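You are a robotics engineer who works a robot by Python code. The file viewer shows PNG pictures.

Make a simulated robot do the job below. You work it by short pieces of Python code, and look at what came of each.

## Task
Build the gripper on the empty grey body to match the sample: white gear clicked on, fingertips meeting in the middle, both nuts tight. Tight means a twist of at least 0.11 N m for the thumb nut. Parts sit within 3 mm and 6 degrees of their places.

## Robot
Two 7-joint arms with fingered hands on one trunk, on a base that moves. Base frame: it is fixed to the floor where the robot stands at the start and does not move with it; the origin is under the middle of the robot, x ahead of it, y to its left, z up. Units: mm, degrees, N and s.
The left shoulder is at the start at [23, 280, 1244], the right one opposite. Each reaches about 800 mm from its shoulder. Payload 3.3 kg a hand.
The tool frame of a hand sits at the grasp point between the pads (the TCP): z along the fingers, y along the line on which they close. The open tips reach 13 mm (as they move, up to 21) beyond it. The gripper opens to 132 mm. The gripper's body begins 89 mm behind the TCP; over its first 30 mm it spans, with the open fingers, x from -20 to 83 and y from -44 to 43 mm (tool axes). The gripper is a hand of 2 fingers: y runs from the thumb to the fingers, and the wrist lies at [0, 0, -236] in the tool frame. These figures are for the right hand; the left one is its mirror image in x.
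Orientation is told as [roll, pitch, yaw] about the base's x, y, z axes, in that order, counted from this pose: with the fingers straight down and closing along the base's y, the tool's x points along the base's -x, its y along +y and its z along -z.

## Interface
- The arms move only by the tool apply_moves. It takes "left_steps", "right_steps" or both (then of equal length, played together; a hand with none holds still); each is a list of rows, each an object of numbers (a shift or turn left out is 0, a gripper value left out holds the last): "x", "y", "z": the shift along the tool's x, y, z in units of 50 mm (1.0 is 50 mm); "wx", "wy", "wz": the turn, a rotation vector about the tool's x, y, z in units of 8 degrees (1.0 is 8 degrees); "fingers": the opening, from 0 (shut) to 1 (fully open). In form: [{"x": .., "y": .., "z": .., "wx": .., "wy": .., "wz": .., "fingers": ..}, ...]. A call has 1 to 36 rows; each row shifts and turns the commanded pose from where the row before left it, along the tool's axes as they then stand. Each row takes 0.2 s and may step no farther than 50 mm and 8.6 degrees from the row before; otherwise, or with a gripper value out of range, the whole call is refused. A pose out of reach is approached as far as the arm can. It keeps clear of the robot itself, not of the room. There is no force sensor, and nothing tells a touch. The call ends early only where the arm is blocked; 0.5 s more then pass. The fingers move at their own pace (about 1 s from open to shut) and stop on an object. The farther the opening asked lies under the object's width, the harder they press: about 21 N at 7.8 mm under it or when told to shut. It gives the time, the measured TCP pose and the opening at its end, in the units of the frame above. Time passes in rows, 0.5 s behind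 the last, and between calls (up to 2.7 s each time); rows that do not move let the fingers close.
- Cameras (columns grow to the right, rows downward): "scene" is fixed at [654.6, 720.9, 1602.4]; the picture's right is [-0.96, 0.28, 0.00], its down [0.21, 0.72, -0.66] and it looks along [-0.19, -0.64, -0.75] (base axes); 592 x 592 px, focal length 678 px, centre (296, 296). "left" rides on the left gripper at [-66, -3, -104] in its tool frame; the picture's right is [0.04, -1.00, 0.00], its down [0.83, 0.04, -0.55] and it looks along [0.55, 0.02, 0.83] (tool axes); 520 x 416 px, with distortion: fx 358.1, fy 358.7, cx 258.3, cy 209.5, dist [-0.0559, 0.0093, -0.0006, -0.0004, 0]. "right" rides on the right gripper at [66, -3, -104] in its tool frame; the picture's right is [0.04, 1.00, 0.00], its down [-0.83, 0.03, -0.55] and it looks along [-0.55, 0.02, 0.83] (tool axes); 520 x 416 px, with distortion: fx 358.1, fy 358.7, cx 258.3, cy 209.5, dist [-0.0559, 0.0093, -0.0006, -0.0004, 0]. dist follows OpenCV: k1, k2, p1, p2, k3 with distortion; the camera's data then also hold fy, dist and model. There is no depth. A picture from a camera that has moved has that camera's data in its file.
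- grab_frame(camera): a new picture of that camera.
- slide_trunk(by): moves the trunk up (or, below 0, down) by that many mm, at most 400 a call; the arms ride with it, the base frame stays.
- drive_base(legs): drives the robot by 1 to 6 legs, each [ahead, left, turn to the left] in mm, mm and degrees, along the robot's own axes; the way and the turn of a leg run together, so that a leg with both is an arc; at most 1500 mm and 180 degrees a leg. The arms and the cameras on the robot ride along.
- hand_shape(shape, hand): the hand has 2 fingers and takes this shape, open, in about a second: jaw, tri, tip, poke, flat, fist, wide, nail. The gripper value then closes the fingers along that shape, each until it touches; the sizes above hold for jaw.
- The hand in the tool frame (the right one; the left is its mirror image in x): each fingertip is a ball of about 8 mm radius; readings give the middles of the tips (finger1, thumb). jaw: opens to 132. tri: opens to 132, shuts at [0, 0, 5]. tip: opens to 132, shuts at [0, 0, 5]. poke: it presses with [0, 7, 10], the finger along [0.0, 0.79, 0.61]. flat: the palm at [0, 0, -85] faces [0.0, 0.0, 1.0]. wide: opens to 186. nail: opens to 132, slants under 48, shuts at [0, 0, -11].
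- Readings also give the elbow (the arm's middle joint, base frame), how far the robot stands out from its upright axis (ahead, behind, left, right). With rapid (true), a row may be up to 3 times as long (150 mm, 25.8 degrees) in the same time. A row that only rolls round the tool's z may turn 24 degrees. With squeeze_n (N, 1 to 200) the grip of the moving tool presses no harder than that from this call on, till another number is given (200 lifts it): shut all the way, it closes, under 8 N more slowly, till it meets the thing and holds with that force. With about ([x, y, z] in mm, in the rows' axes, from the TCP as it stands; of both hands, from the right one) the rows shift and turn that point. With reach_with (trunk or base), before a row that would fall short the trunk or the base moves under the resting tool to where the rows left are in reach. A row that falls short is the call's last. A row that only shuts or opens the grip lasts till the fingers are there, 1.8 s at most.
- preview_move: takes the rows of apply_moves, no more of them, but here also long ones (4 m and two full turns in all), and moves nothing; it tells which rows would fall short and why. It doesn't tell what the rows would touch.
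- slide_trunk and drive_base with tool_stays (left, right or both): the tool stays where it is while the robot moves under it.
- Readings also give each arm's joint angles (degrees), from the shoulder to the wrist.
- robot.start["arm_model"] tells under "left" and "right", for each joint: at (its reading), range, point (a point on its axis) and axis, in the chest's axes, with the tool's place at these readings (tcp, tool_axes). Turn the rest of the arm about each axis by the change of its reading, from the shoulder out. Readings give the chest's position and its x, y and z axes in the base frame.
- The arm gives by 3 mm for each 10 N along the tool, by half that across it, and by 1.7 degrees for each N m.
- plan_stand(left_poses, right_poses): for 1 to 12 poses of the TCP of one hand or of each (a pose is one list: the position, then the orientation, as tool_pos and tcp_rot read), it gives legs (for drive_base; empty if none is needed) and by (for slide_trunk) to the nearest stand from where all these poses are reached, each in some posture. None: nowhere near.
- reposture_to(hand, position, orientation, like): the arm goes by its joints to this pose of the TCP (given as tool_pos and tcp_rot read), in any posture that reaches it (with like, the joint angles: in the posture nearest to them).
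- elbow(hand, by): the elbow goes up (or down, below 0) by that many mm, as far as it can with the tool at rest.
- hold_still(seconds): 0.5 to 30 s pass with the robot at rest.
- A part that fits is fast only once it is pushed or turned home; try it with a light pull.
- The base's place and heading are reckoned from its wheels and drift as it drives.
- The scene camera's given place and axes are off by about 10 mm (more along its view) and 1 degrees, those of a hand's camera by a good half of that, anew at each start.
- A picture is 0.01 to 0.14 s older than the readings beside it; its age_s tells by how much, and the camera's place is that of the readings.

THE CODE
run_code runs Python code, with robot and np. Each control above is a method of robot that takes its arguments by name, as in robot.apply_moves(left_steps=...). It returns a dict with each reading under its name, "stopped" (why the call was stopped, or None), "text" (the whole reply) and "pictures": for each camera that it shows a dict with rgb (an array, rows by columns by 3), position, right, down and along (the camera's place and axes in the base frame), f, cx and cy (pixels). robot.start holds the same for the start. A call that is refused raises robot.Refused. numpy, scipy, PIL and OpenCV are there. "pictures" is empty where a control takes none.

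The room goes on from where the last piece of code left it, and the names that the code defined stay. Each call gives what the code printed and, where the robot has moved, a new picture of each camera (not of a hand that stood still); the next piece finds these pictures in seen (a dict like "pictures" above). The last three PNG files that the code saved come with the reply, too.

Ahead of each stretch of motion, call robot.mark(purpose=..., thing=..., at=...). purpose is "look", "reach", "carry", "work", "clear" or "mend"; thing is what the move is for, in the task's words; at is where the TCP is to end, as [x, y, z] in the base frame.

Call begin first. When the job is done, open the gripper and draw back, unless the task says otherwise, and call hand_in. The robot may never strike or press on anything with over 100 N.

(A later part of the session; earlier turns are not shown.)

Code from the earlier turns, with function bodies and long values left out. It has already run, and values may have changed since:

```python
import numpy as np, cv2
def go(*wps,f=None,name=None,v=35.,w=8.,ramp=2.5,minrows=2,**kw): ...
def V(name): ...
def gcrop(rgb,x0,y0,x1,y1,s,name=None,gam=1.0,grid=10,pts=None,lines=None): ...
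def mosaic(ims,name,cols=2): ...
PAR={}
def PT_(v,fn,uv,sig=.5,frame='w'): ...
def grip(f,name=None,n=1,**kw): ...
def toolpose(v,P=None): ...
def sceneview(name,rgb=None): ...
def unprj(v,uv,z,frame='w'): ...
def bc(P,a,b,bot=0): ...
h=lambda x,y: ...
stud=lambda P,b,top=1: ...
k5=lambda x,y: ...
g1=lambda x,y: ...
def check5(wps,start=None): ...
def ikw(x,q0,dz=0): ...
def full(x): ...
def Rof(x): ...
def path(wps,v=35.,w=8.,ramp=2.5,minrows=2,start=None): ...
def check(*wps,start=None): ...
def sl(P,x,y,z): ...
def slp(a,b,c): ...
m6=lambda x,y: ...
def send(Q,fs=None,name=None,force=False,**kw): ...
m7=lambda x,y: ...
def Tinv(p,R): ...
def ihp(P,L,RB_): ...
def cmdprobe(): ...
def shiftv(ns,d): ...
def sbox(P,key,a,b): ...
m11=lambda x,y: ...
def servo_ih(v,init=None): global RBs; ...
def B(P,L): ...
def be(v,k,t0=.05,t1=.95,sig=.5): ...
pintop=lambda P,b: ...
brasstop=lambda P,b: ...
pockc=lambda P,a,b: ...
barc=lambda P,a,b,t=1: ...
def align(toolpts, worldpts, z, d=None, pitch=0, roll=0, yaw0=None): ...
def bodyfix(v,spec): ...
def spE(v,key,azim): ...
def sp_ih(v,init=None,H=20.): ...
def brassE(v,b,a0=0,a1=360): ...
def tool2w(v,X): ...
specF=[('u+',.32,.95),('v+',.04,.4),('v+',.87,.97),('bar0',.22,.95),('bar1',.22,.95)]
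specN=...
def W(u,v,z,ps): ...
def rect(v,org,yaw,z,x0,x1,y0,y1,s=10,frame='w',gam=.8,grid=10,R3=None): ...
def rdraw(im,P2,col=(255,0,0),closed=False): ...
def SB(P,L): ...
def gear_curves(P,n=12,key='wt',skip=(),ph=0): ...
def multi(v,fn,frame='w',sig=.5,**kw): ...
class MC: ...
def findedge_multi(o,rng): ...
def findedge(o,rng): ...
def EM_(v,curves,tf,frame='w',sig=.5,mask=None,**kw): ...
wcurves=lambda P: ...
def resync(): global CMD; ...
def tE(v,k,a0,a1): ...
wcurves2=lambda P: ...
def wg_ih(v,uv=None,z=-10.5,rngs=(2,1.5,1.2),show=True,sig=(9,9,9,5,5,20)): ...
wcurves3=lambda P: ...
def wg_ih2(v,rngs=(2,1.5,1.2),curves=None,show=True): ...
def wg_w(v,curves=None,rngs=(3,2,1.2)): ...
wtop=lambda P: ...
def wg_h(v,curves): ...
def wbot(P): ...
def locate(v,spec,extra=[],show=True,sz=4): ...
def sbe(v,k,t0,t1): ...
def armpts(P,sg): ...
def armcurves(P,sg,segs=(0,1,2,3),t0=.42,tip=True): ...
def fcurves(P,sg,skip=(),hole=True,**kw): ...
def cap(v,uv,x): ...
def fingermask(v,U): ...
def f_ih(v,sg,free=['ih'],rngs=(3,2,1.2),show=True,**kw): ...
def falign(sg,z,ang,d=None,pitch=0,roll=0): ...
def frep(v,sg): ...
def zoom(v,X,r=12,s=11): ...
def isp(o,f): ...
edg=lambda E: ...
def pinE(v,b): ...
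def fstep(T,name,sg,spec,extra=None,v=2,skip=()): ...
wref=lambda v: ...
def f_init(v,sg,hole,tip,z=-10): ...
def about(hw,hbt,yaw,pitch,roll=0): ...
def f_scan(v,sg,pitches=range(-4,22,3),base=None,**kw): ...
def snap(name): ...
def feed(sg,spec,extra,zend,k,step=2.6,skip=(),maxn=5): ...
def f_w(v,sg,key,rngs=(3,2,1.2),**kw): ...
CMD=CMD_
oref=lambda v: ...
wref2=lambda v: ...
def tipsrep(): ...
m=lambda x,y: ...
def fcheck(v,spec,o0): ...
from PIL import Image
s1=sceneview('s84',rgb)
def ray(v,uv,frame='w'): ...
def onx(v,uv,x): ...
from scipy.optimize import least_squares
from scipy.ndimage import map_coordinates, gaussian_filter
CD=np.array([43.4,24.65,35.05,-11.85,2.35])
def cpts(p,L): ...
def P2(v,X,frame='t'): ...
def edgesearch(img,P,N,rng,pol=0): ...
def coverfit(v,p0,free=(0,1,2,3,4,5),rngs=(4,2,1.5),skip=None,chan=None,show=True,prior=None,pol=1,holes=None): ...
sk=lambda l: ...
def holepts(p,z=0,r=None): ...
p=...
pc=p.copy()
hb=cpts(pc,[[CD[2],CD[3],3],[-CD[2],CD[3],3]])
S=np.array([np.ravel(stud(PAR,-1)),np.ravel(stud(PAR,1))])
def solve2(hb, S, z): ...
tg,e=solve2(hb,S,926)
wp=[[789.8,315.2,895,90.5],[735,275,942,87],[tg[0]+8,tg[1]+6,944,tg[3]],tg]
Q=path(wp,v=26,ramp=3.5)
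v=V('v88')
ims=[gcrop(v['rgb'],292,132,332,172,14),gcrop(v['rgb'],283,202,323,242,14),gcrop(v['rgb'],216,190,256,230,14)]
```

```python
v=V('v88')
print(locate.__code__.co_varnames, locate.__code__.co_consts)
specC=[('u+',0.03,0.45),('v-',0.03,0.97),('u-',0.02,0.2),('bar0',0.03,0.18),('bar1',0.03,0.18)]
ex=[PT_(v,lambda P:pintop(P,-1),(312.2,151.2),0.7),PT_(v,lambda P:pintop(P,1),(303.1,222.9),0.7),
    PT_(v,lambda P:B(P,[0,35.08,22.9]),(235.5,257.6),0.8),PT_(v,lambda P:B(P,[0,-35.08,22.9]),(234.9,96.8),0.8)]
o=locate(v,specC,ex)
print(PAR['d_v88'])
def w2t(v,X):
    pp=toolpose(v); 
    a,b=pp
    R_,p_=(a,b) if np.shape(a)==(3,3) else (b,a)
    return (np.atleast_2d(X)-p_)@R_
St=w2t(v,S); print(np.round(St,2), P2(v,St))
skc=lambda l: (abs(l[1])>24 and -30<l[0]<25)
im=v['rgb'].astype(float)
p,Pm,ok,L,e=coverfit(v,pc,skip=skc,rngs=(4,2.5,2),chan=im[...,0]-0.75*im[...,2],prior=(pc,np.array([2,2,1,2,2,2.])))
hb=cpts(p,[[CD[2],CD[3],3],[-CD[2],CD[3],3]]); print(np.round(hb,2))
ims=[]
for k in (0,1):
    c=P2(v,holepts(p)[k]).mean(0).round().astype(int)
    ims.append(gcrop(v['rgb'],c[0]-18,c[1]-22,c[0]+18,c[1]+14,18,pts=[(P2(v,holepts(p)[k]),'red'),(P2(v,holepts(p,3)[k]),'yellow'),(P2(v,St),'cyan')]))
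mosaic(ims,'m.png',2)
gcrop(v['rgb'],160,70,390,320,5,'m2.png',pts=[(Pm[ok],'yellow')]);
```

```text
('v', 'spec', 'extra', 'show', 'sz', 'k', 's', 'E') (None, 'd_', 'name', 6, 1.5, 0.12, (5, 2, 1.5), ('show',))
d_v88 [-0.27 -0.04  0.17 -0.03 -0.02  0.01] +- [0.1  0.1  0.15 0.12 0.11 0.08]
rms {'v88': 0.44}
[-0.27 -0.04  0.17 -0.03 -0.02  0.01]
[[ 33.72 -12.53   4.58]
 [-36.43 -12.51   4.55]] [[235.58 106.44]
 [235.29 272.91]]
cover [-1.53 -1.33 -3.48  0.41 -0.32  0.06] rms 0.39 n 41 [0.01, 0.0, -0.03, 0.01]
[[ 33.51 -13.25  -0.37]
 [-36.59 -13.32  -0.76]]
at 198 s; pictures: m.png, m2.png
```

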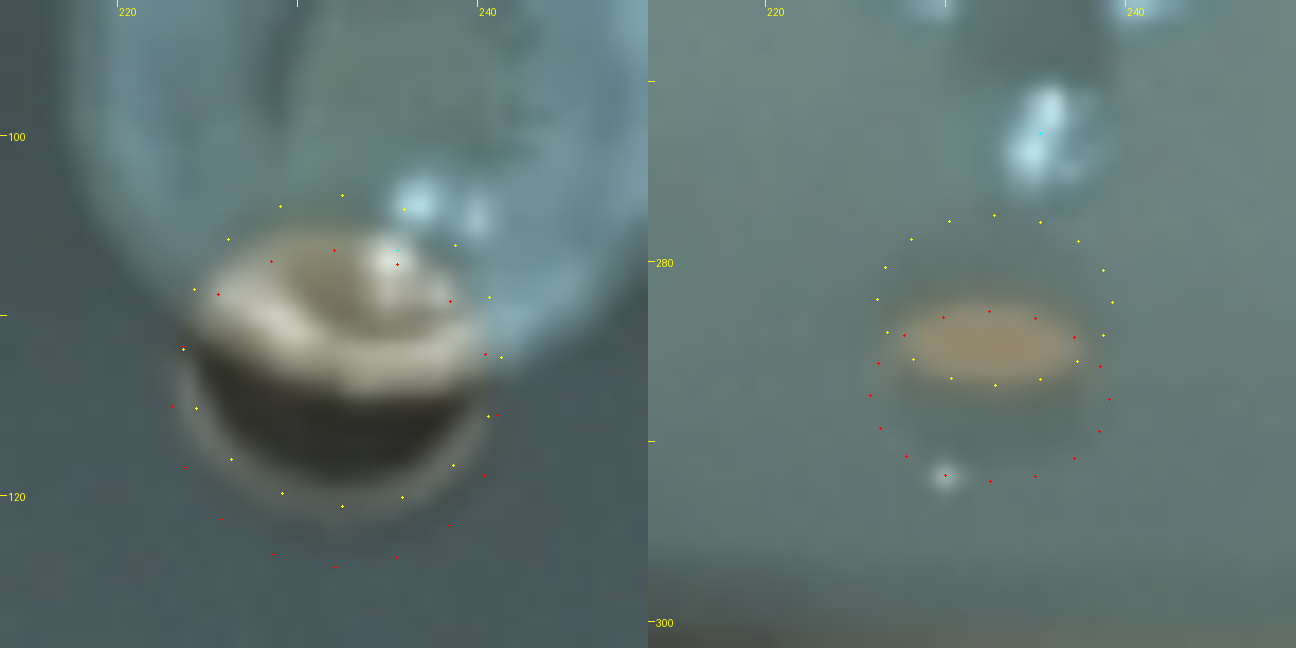

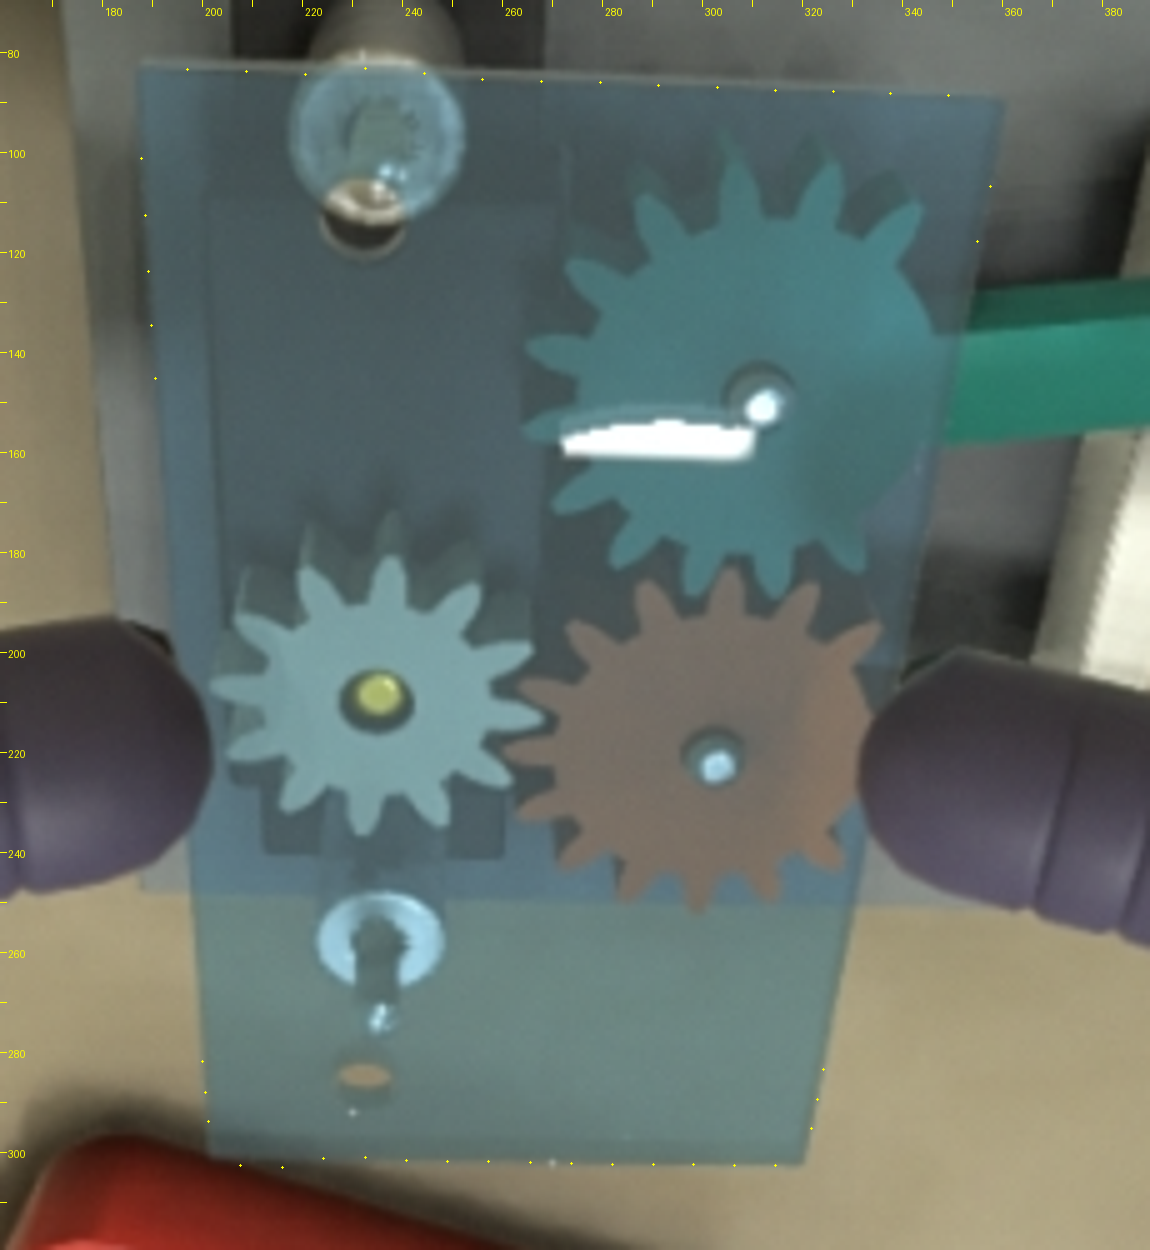

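```python
def toolshift(dx,dy,base=None):
    c=np.array(CMD if base is None else base,float); a=np.radians(c[3])
    return np.array([c[0]-np.cos(a)*dx-np.sin(a)*dy, c[1]-np.sin(a)*dx+np.cos(a)*dy])
xy=toolshift(0.15,0.65)
r=go([xy[0],xy[1],921.6,79.0],name='v89',v=4)
v=V('v89')
specC=[('u+',0.03,0.42),('v-',0.03,0.97),('u-',0.02,0.2),('bar0',0.03,0.18),('bar1',0.03,0.18)]
o=locate(v,specC,[])
St=w2t(v,S); print(np.round(St,2))
im=v['rgb'].astype(float)
p,Pm,ok,L,e=coverfit(v,p,skip=skc,rngs=(4,2.5,2),prior=(p,np.array([2,2,1,2,2,2.])))
hb=cpts(p,[[CD[2],CD[3],3],[-CD[2],CD[3],3]]); print(np.round(hb,2))
ims=[]
for k in (0,1):
    c=P2(v,holepts(p)[k]).mean(0).round().astype(int)
    ims.append(gcrop(v['rgb'],c[0]-18,c[1]-22,c[0]+18,c[1]+14,18,pts=[(P2(v,holepts(p)[k]),'red'),(P2(v,holepts(p,3)[k]),'yellow'),(P2(v,St),'cyan')]))
mosaic(ims,'m.png',2)
```

```text
t 198.9 pos [611.6, 171.0, 922.6] rot [0.1, 0.2, 79.1] cmd [610.42 172.44 921.6   79.     0.     0.  ] err [ 1.18 -1.44  1.  ] w 44.5 tips [[0.3, 28.3, -10.5], [0.4, -30.7, -10.9]] q [98.0, 54.5, -121.0, 124.6, -67.0, -10.2, -6.3] chest [296.0, 478.7, 1301.1]
d_v89 [-0.48 -0.77  0.8  -0.02  0.07 -0.04] +- [0.11 0.09 0.15 0.12 0.11 0.08]
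rms {'v89': 0.37}
[[ 32.81 -13.28   0.8 ]
 [-37.35 -13.19   0.75]]
cover [-1.6  -1.35 -3.29  0.06 -0.39  0.07] rms 0.26 n 42 [-0.0, -0.09, -0.01, -0.07]
[[ 33.45 -13.24  -0.07]
 [-36.65 -13.32  -0.54]]
at 199 s; pictures: scene, right, m.png
```

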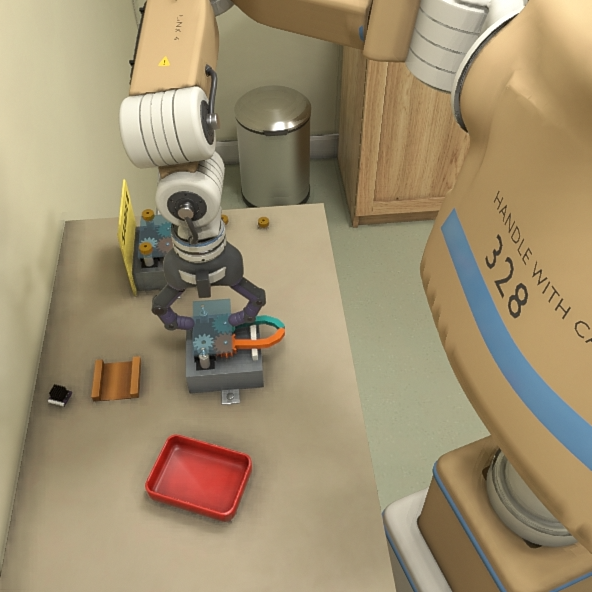

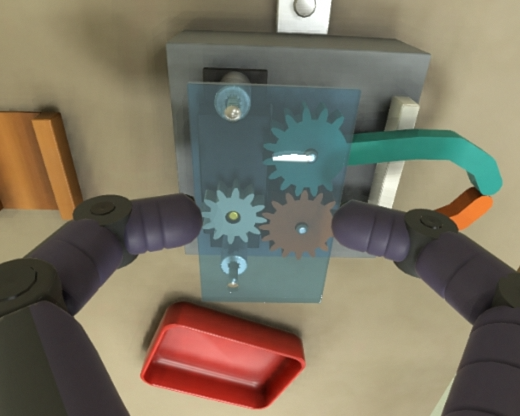

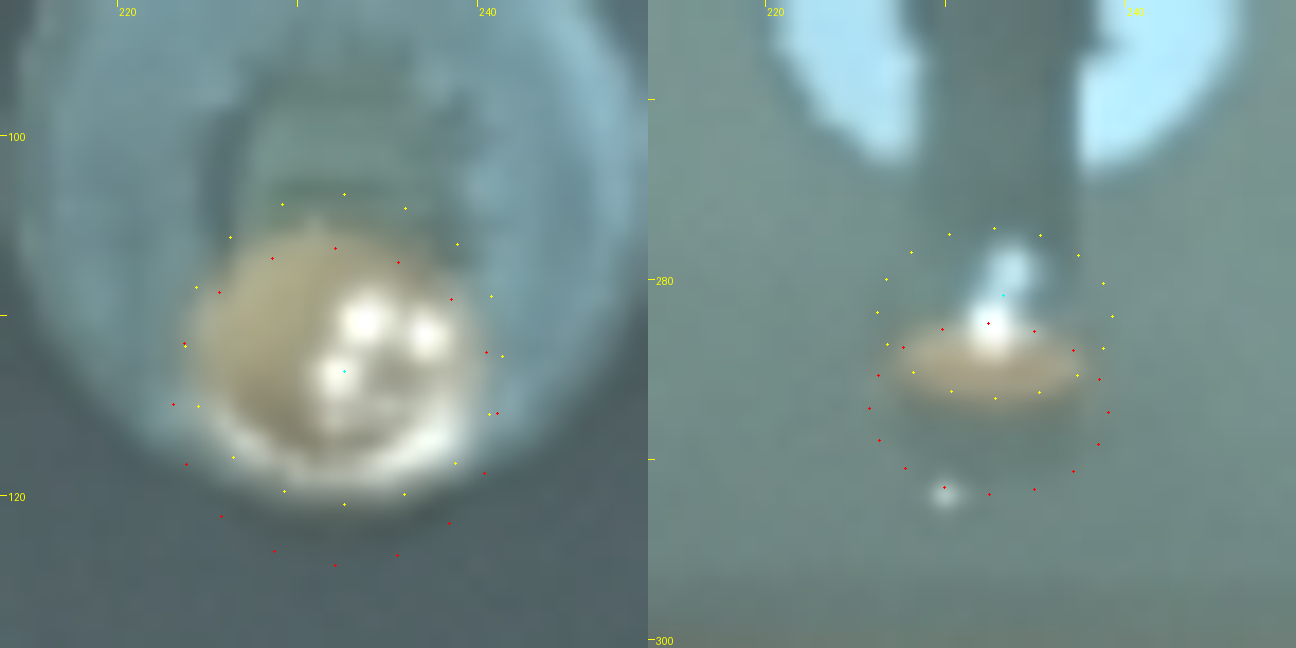

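```python
xy=toolshift(-0.5,0.0)
Q=np.array([[xy[0],xy[1],z,79.0,0,0] for z in (921.0,919.3,917,914.3,912,910.5)])
r=send(Q,[0]*len(Q),'v90')
v=V('v90')
specC=[('u+',0.03,0.36),('v-',0.03,0.97),('u-',0.02,0.2),('bar0',0.03,0.18),('bar1',0.03,0.18)]
o=locate(v,specC,[])
St=w2t(v,S); print(np.round(St,2))
p,Pm,ok,L,e=coverfit(v,p,skip=skc,rngs=(4,2.5,2),prior=(p,np.array([2,2,1,2,2,2.])))
hb=cpts(p,[[CD[2],CD[3],3],[-CD[2],CD[3],3]]); print(np.round(hb,2), np.round(tool2w(v,hb),2))
gcrop(v['rgb'],160,70,390,320,5,'m2.png');
```

```text
t 200.5 pos [610.9, 173.8, 910.3] rot [0.0, 0.2, 79.1] cmd [610.51 172.93 910.5   79.     0.     0.  ] err [ 0.39  0.87 -0.2 ] w 44.5 tips [[0.3, 28.3, -10.5], [0.4, -30.7, -10.9]] q [97.3, 53.4, -123.2, 123.4, -64.4, -11.5, -6.9] chest [296.3, 480.4, 1301.3]
d_v90 [-0.12  0.26  0.57  0.    0.01 -0.  ] +- [0.09 0.07 0.14 0.12 0.11 0.08]
rms {'v90': 0.32}
[[ 34.39 -13.1  -10.54]
 [-35.77 -13.05 -10.54]]
cover [-1.55 -1.39 -3.34  0.38 -0.53  0.22] rms 0.39 n 43 [0.02, -0.06, 0.03, -0.06]
[[ 33.52 -13.21  -0.09]
 [-36.58 -13.48  -0.74]] [[616.96 137.77 911.16]
 [630.6  206.52 911.81]]
at 201 s; pictures: scene, right, m2.png
```

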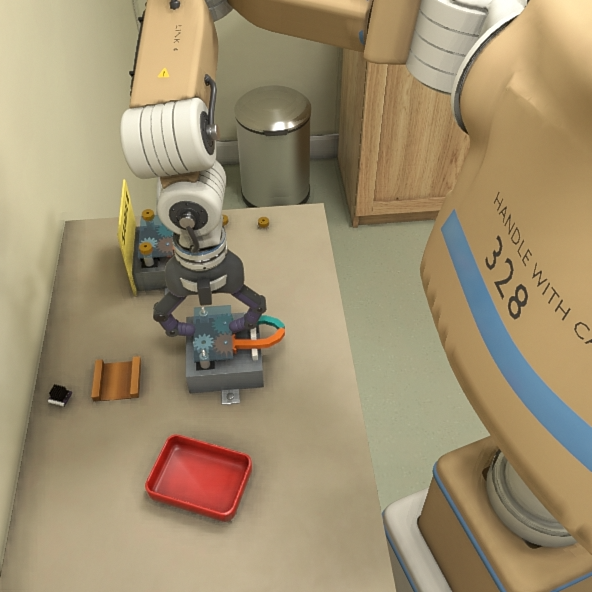

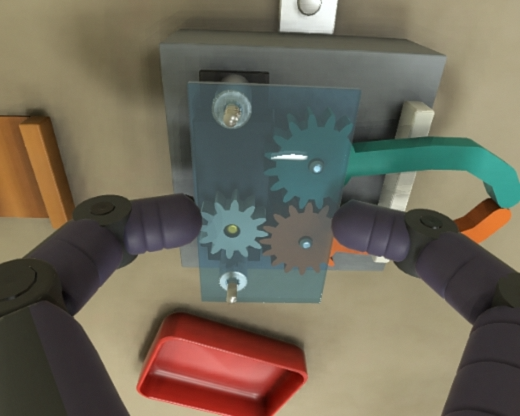

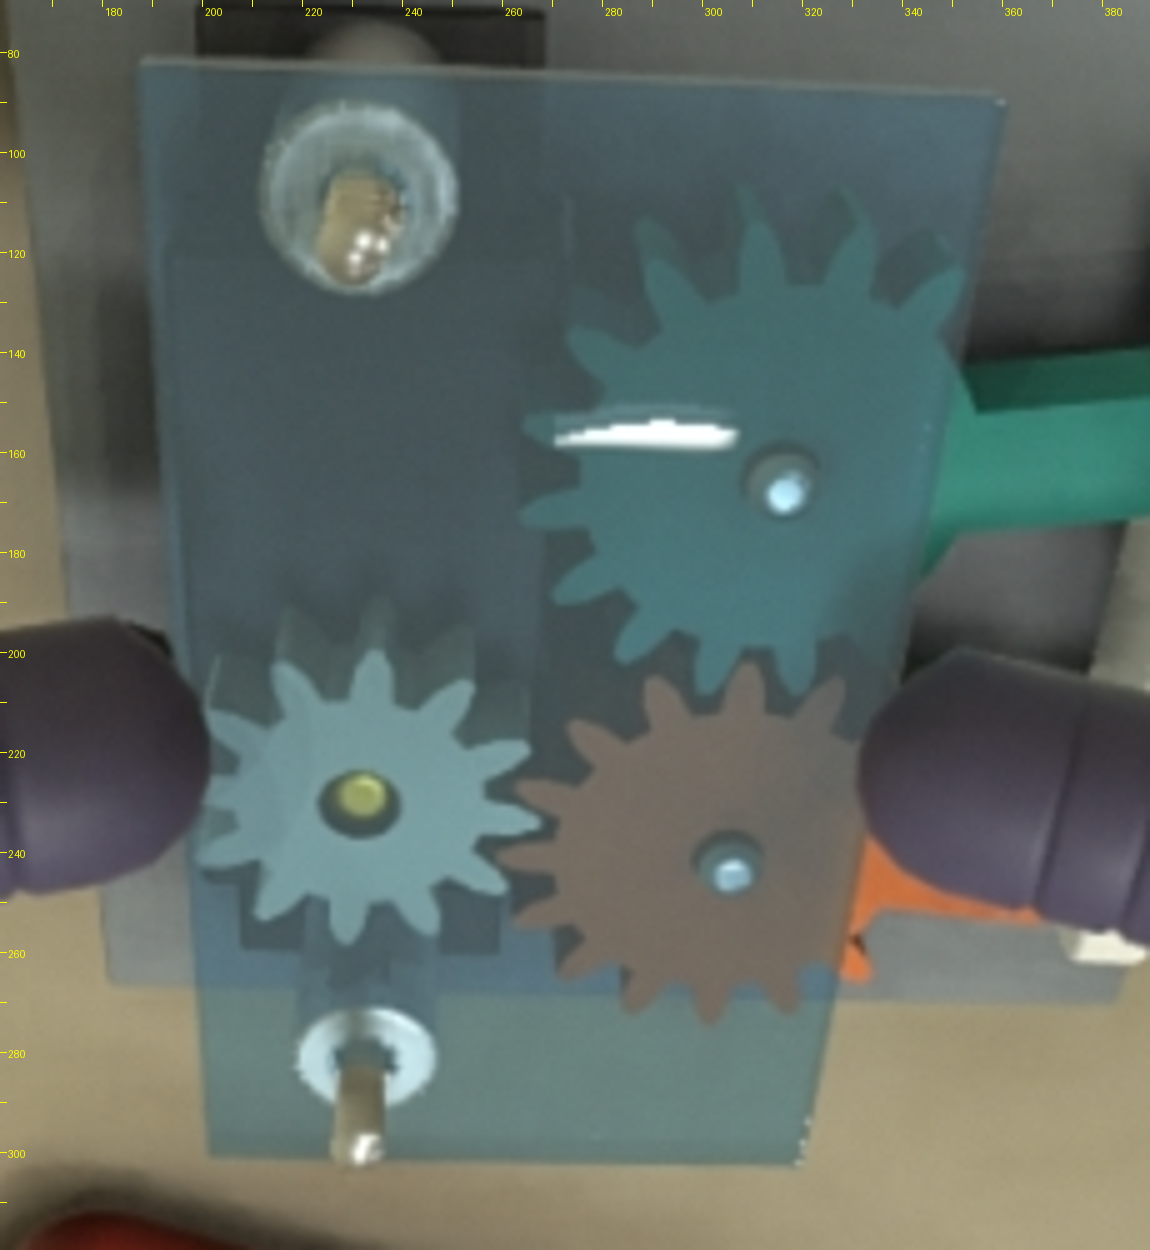

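```python
s2=sceneview('s90',robot.grab_frame(camera='scene')['pictures']['scene']['rgb'])
gcrop(s1['rgb'] ,205,205,280,240,14,'m.png')
v=V('v33'); gcrop(v['rgb'],420,0,490,45,14,'m2.png')
nutA=np.array([483,-66.5]); nutB=np.array([545.3,-90.5])
print(P2(s2,[[*nutA,863],[*nutB,863]],'w'), P2(v,[[*nutA,863],[*nutB,863]],'w'))
wp=[[CMD[0],CMD[1],938,80],[590,135,948,92],[500,-35,940,145],[nutA[0],nutA[1],900,154]]
print(check(*wp))
sF=S[1]; sN=S[0]
for s_ in (sF,sN):
    wp2=wp+[[nutA[0],nutA[1],864,154],[nutA[0],nutA[1],930,160],[s_[0],s_[1],950,225]]
    print(check([s_[0],s_[1],950,150],[s_[0],s_[1],935,232]))
    print(check([s_[0],s_[1],950,0],[s_[0],s_[1],928,-88]))
```

```text
[[263.53 220.68]
 [222.62 218.65]] [[456.12  14.45]
 [338.24 -24.57]]
every row is in reach
every row is in reach
every row is in reach
every row is in reach
every row is in reach
at 201 s; pictures: scene, m.png, m2.png
```

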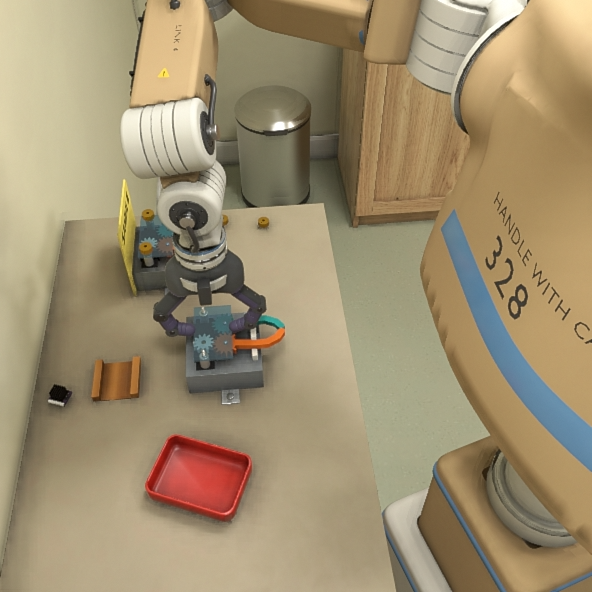

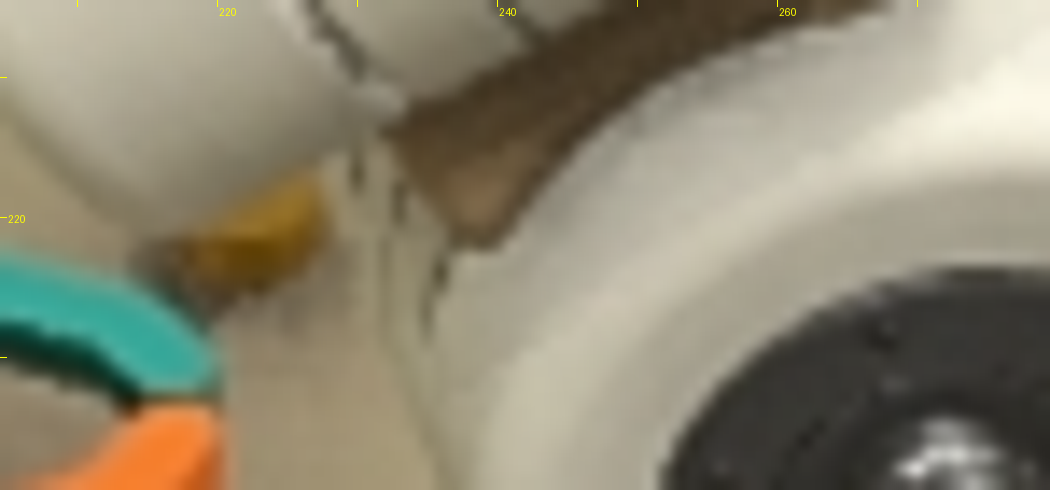

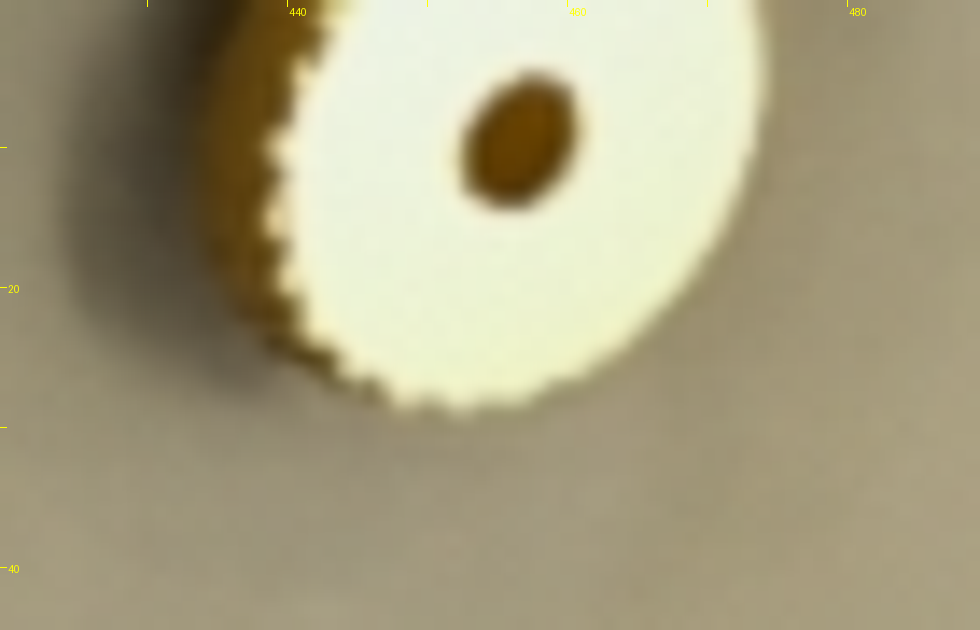

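```python
v=V('v33')
print([np.round(unprj(v,(456.6,9.6),z),1) for z in (861,863,865)])
nutA=np.array(unprj(v,(456.6,9.6),863.3))[:2]*0.7+0.3*nutA; print(nutA)
robot.mark(purpose='clear',thing='clear cover',at=[float(CMD[0]),float(CMD[1]),938.])
r=grip(0.385,squeeze_n=200)
r=send(np.array([[CMD[0],CMD[1],914,79,0,0],[CMD[0],CMD[1],921,79,0,0]]),[0.385]*2,'v91')
v=V('v91'); Image.fromarray(v['rgb']).resize((1040,832),Image.LANCZOS).save('h.png')
```

```text
[array([482.1, -68.6, 861. ]), array([483.1, -68.8, 863. ]), array([484.1, -69.1, 865. ])]
[483.18 -68.15]
t 201.5 pos [610.9, 173.7, 909.2] rot [0.1, 0.2, 79.1] cmd [610.51 172.93 910.5   79.     0.     0.  ] err [ 0.39  0.77 -1.3 ] w 47.6 tips [[0.7, 31.4, -11.1], [0.2, -34.1, -7.8]] q [97.1, 53.3, -123.2, 123.3, -64.3, -11.5, -7.0] chest [296.4, 480.3, 1301.2]
t 202.4 pos [609.7, 174.1, 920.9] rot [0.1, 0.2, 79.1] cmd [610.51 172.93 921.    79.     0.     0.  ] err [-0.81  1.17 -0.1 ] w 50.5 tips [[0.7, 33.8, -8.4], [0.2, -33.8, -9.6]] q [98.8, 53.9, -122.5, 124.7, -65.9, -10.2, -6.0] chest [296.3, 480.3, 1301.3]
at 202 s; pictures: scene, right, h.png
```

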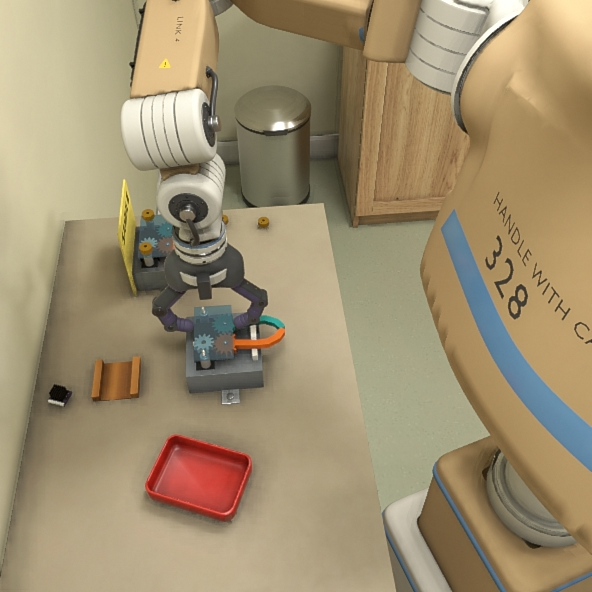

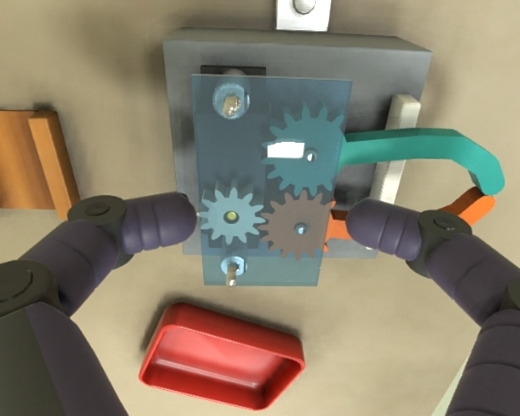

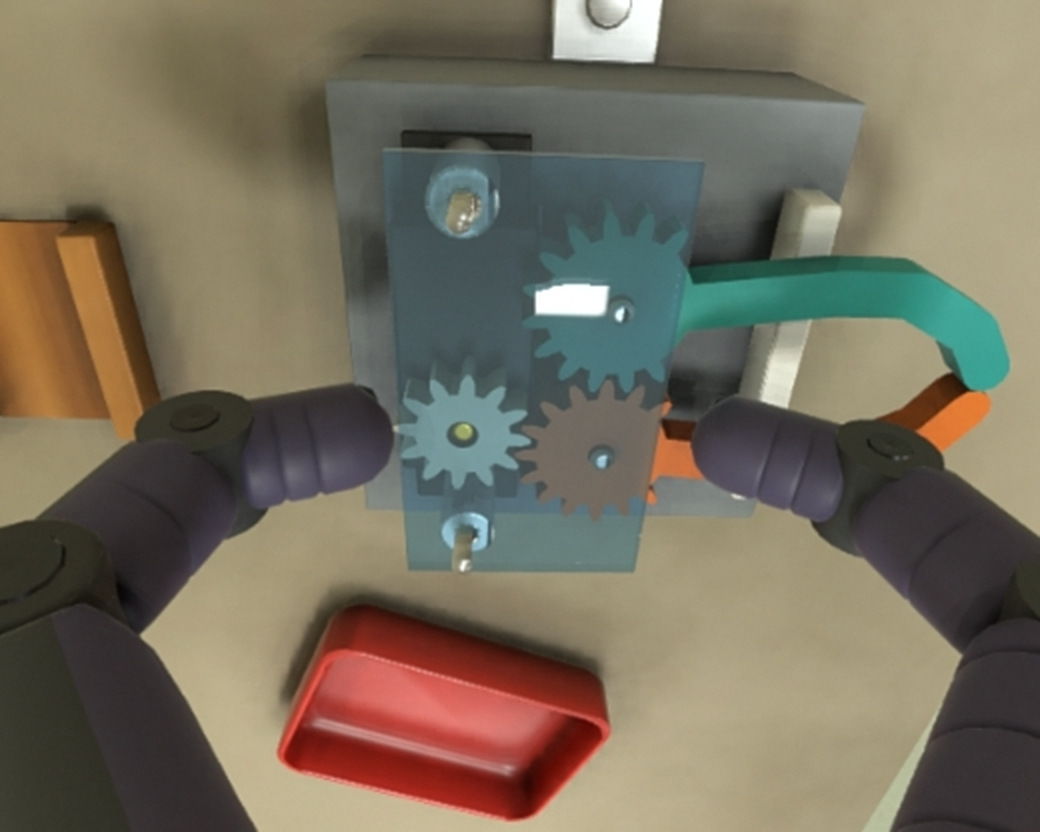

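```python
v=V('v91')
specC=[('u+',0.03,0.42),('v-',0.03,0.97),('u-',0.02,0.2),('bar0',0.03,0.18),('bar1',0.03,0.18)]
o=locate(v,specC,[])
p0=p.copy(); p0[2]+=10.3; p0[0]+=0.5
p,Pm,ok,L,e=coverfit(v,p0,skip=skc,rngs=(5,2.5,2),prior=(p0,np.array([2,2,2,2,2,2.])))
print(np.round(tool2w(v,cpts(p,[[CD[2],CD[3],3],[-CD[2],CD[3],3],[0,24,3],[0,-24,3]])),2))
robot.mark(purpose='reach',thing='thumb nut',at=[float(nutA[0]),float(nutA[1]),864.])
wp=[[CMD[0]-2,CMD[1]-3,940,81],[585,128,948,95],[497,-42,935,146],[nutA[0],nutA[1],900,154]]
Q=path(wp); print(np.round(Q,1))
r=send(Q,[0.385]*len(Q),'v92')
v=V('v92'); Image.fromarray(v['rgb']).resize((1040,832),Image.LANCZOS).save('h.png')
```

```text
d_v91 [-1.02  0.12 -0.43 -0.    0.02  0.05] +- [0.1  0.09 0.14 0.12 0.11 0.08]
rms {'v91': 0.27}
cover [-1.42 -1.61  5.95  0.81 -0.45 -0.01] rms 0.36 n 43 [-0.0, -0.08, 0.01, -0.13]
[[616.44 137.47 911.51]
 [629.75 206.29 912.05]
 [587.82 178.7  911.29]
 [634.95 169.59 911.95]]
[[610.2 172.5 927.6  79.4   0.    0. ]
 [606.4 166.5 942.4  82.6   0.    0. ]
 [593.5 143.6 947.2  90.1   0.    0. ]
 [580.4 119.5 948.   97.7   0.    0. ]
 [567.4  95.  947.6 105.3   0.    0. ]
 [554.4  69.9 946.8 112.9   0.    0. ]
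 [541.3  44.4 945.5 120.4   0.    0. ]
 [528.2  18.7 943.5 128.    0.    0. ]
 [515.1  -7.1 940.7 135.6   0.    0. ]
 [501.9 -32.6 936.8 143.1   0.    0. ]
 [490.  -55.4 922.2 150.1   0.    0. ]
 [484.9 -64.9 905.5 153.    0.    0. ]
 [483.2 -68.1 900.  154.    0.    0. ]]
t 205.6 pos [485.3, -67.4, 900.4] rot [-0.1, -0.1, 154.0] cmd [483.18 -68.15 900.   154.     0.     0.  ] err [2.12 0.75 0.4 ] w 50.9 tips [[0.7, 33.8, -8.4], [0.3, -34.4, -8.9]] q [84.2, 107.5, -112.2, 112.1, -63.0, -8.5, -145.8] chest [294.4, 477.8, 1304.6]
at 206 s; pictures: scene, right, h.png
```

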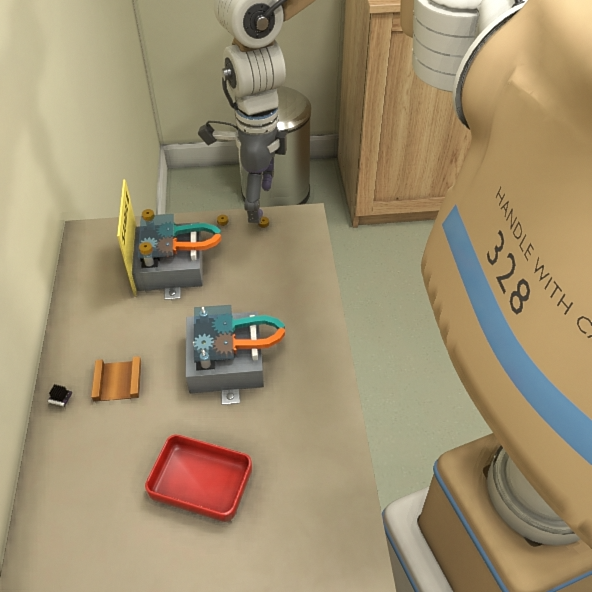

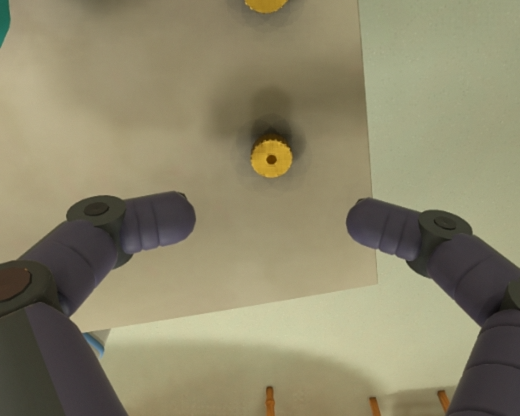

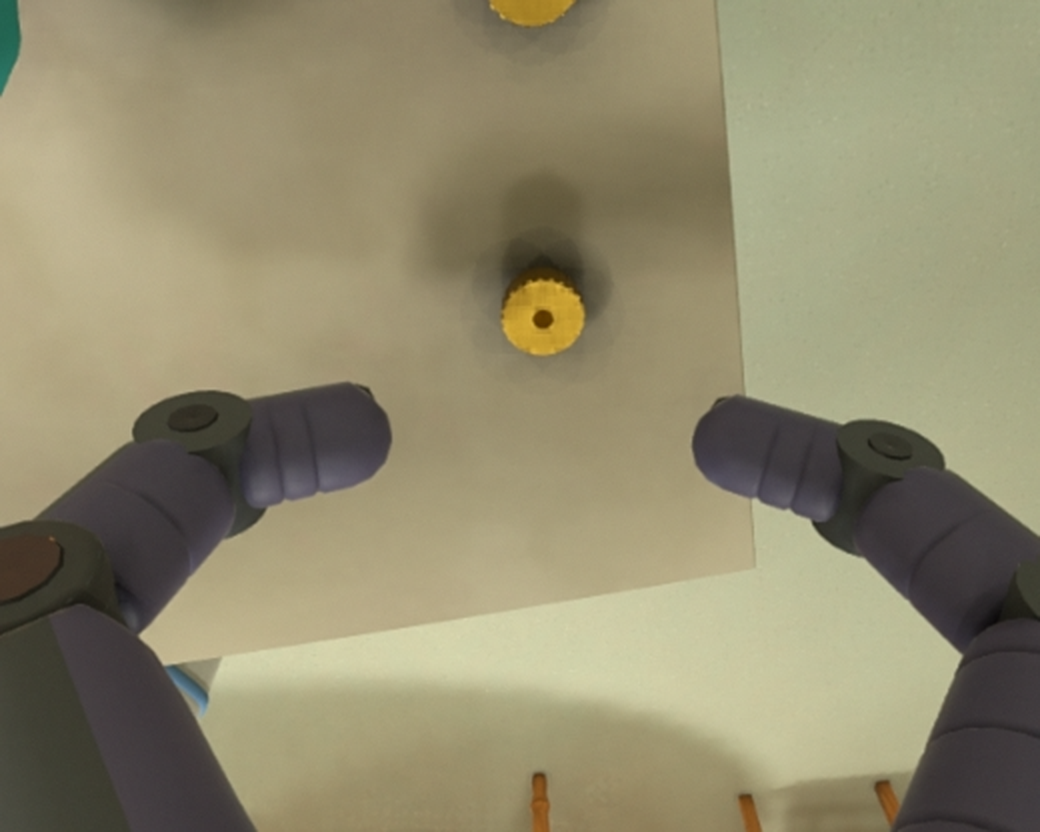

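```python
v=V('v92')
def discfit(v,c0,r0,z,frame='t',chan=None,a0=0,a1=360,rngs=(4,2),pol=-1,free_r=True,skip=None,n=48):
    im=v['rgb'].astype(float)
    img=gaussian_filter(im[...,0]-im[...,2] if chan is None else chan,0.6)
    x=np.array([c0[0],c0[1],r0],float); th=np.radians(np.linspace(a0,a1,n,endpoint=(a1-a0<360)))
    if skip is not None: th=np.array([t for t in th if not skip(np.degrees(t))])
    def pts(x,dr=0): return P2(v,np.c_[x[0]+(x[2]+dr)*np.cos(th),x[1]+(x[2]+dr)*np.sin(th),np.full(len(th),z)],frame)
    for rng in rngs:
        P=pts(x); N=pts(x,0.5)-P; N/=np.linalg.norm(N,axis=1)[:,None]
        o=edgesearch(img,P,N,rng,pol); Pm=P+o[:,:1]*N
        s=least_squares(lambda y: ((pts(np.r_[y,x[2]][:3] if not free_r else y)-Pm)*N).sum(1)/0.4,x if free_r else x[:2],loss='soft_l1')
        x[:len(s.x)]=s.x
    return x,Pm,float(np.sqrt(np.mean(s.fun**2))*.4)
for z in (861,862,863,864,865):
    print(z,np.round(unprj(v,(271.3,159.4),z),2),np.round(unprj(V('v33'),(456.6,9.6),z),2))
c=unprj(v,(271.3,159.4),37,frame='t'); print(c)
im=v['rgb'].astype(float)
x,Pm,rm=discfit(v,c,9,37,chan=im[...,0]+im[...,1]-2*im[...,2]); print(x,rm)
gcrop(v['rgb'],236,118,306,188,14,'m.png',gam=0.7,pts=[(Pm,'red')])
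v=V('v33'); gcrop(v['rgb'],85,200,145,255,16,'m2.png',gam=0.7)
s3=sceneview('s92',robot.grab_frame(camera='scene')['pictures']['scene']['rgb'])
gcrop(s3['rgb'],130,200,280,265,9,'m3.png');
```

```text
861 [482.02 -69.85 861.  ] [482.1  -68.58 861.  ]
862 [482.48 -69.99 862.  ] [482.6 -68.7 862. ]
863 [482.93 -70.13 863.  ] [483.11 -68.82 863.  ]
864 [483.39 -70.28 864.  ] [483.61 -68.94 864.  ]
865 [483.84 -70.42 865.  ] [484.11 -69.06 865.  ]
[ 0.65  1.89 37.  ]
[0.91 1.79 8.95] 0.1321615772486742
at 206 s; pictures: m.png, m2.png, m3.png
```

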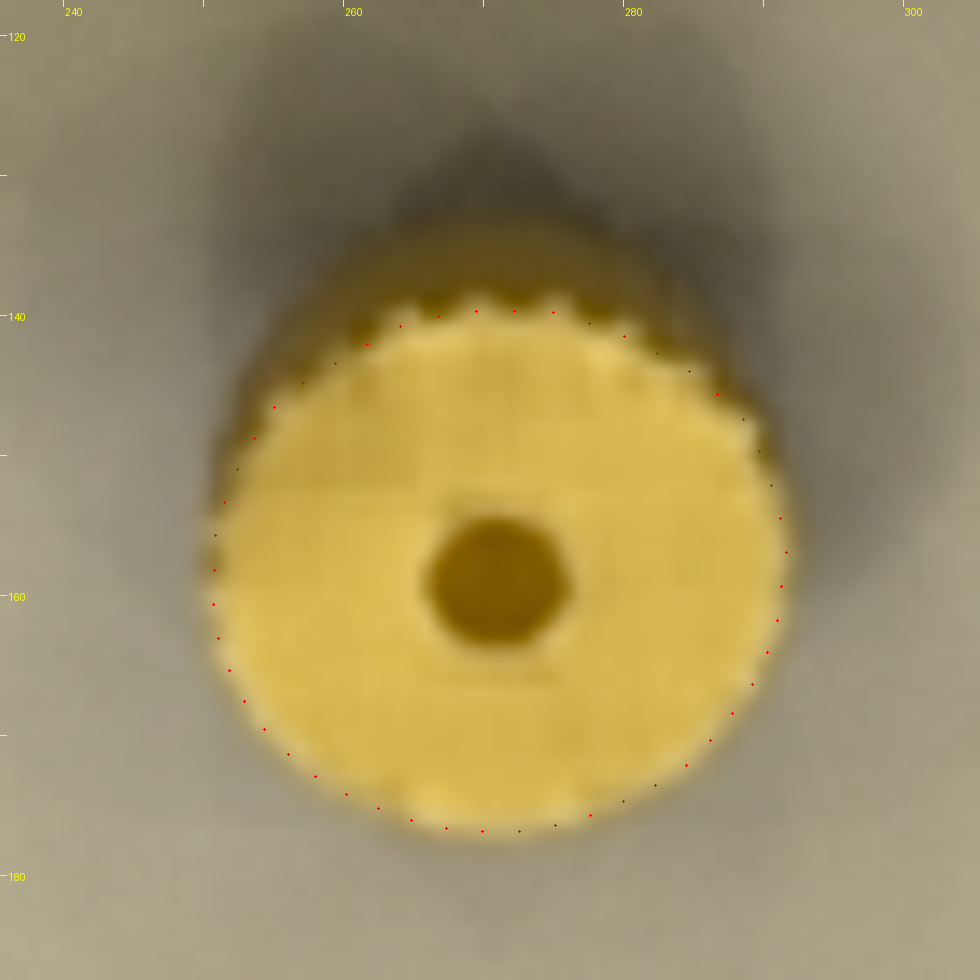

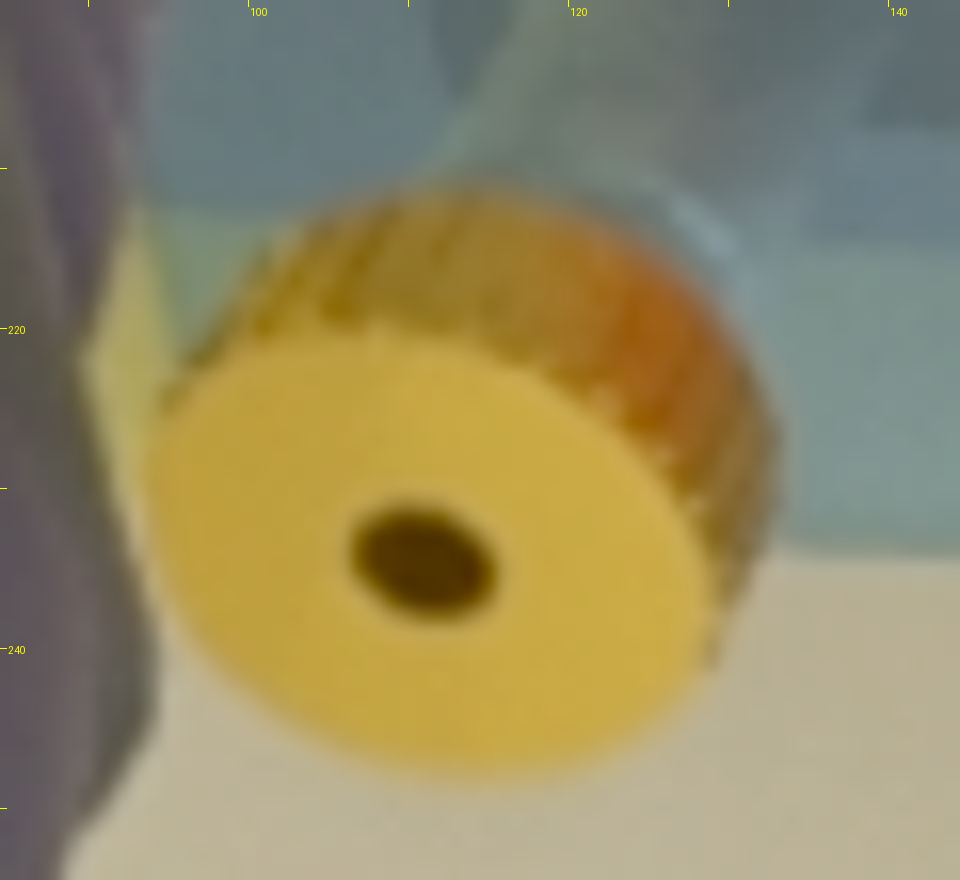

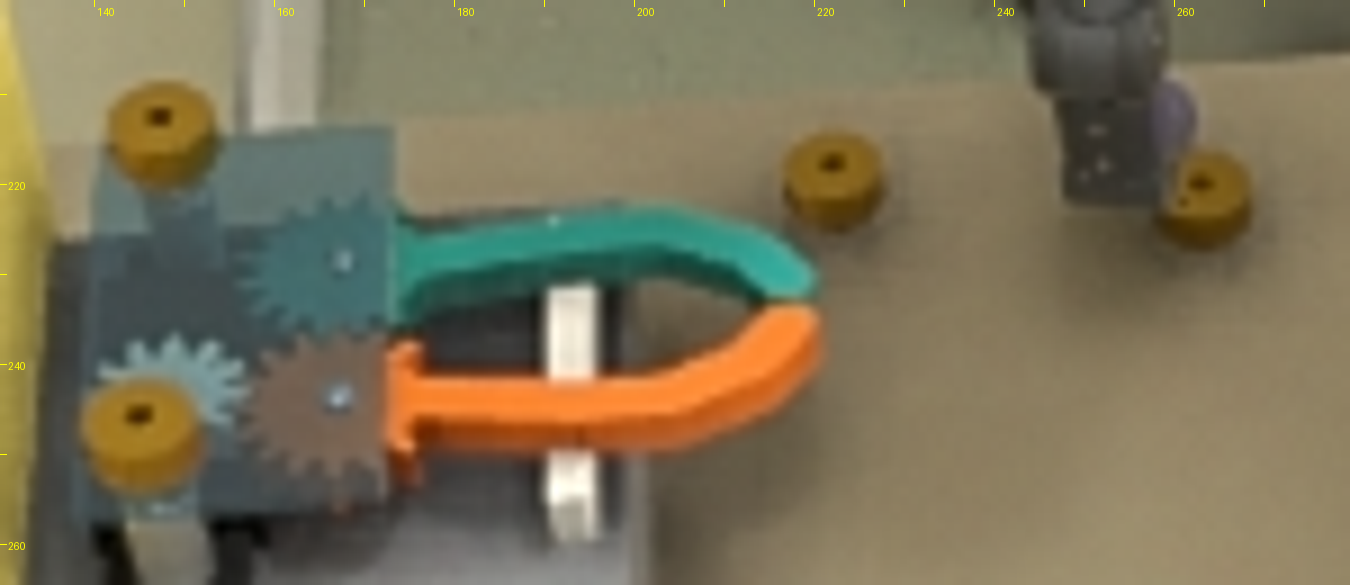

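```python
v=V('v92')
print([(h,np.round(P2(v,[[0.9+9.0,1.8,37+h]])[0],1)) for h in (0,5,6,7,8,9)])
xy=toolshift(0.8,1.7)
r=robot.hand_shape(shape='jaw',hand='right'); FING=1.0; LAST=r
Q=np.array([[xy[0],xy[1],z,154,0,0] for z in (897,892,886,881,878)])
r=send(Q,[0.75,0.5,0.3,0.23,0.23],'v93')
v=V('v93'); Image.fromarray(v['rgb']).resize((1040,832),Image.LANCZOS).save('h.png')
```

```text
[(0, array([272.3, 139.5])), (5, array([271.8, 135.1])), (6, array([271.7, 134.3])), (7, array([271.6, 133.4])), (8, array([271.5, 132.6])), (9, array([271.4, 131.8]))]
t 208.0 pos [485.6, -69.8, 878.5] rot [-0.2, 0.0, 154.0] cmd [483.15 -70.03 878.   154.     0.     0.  ] err [2.45 0.23 0.5 ] w 49.3 tips [[-0.2, 26.7, 5.4], [-0.1, -39.0, 5.3]] q [82.8, 105.1, -117.0, 109.2, -56.5, -8.8, -147.1] chest [294.4, 477.8, 1304.6]
at 208 s; pictures: scene, right, h.png
```

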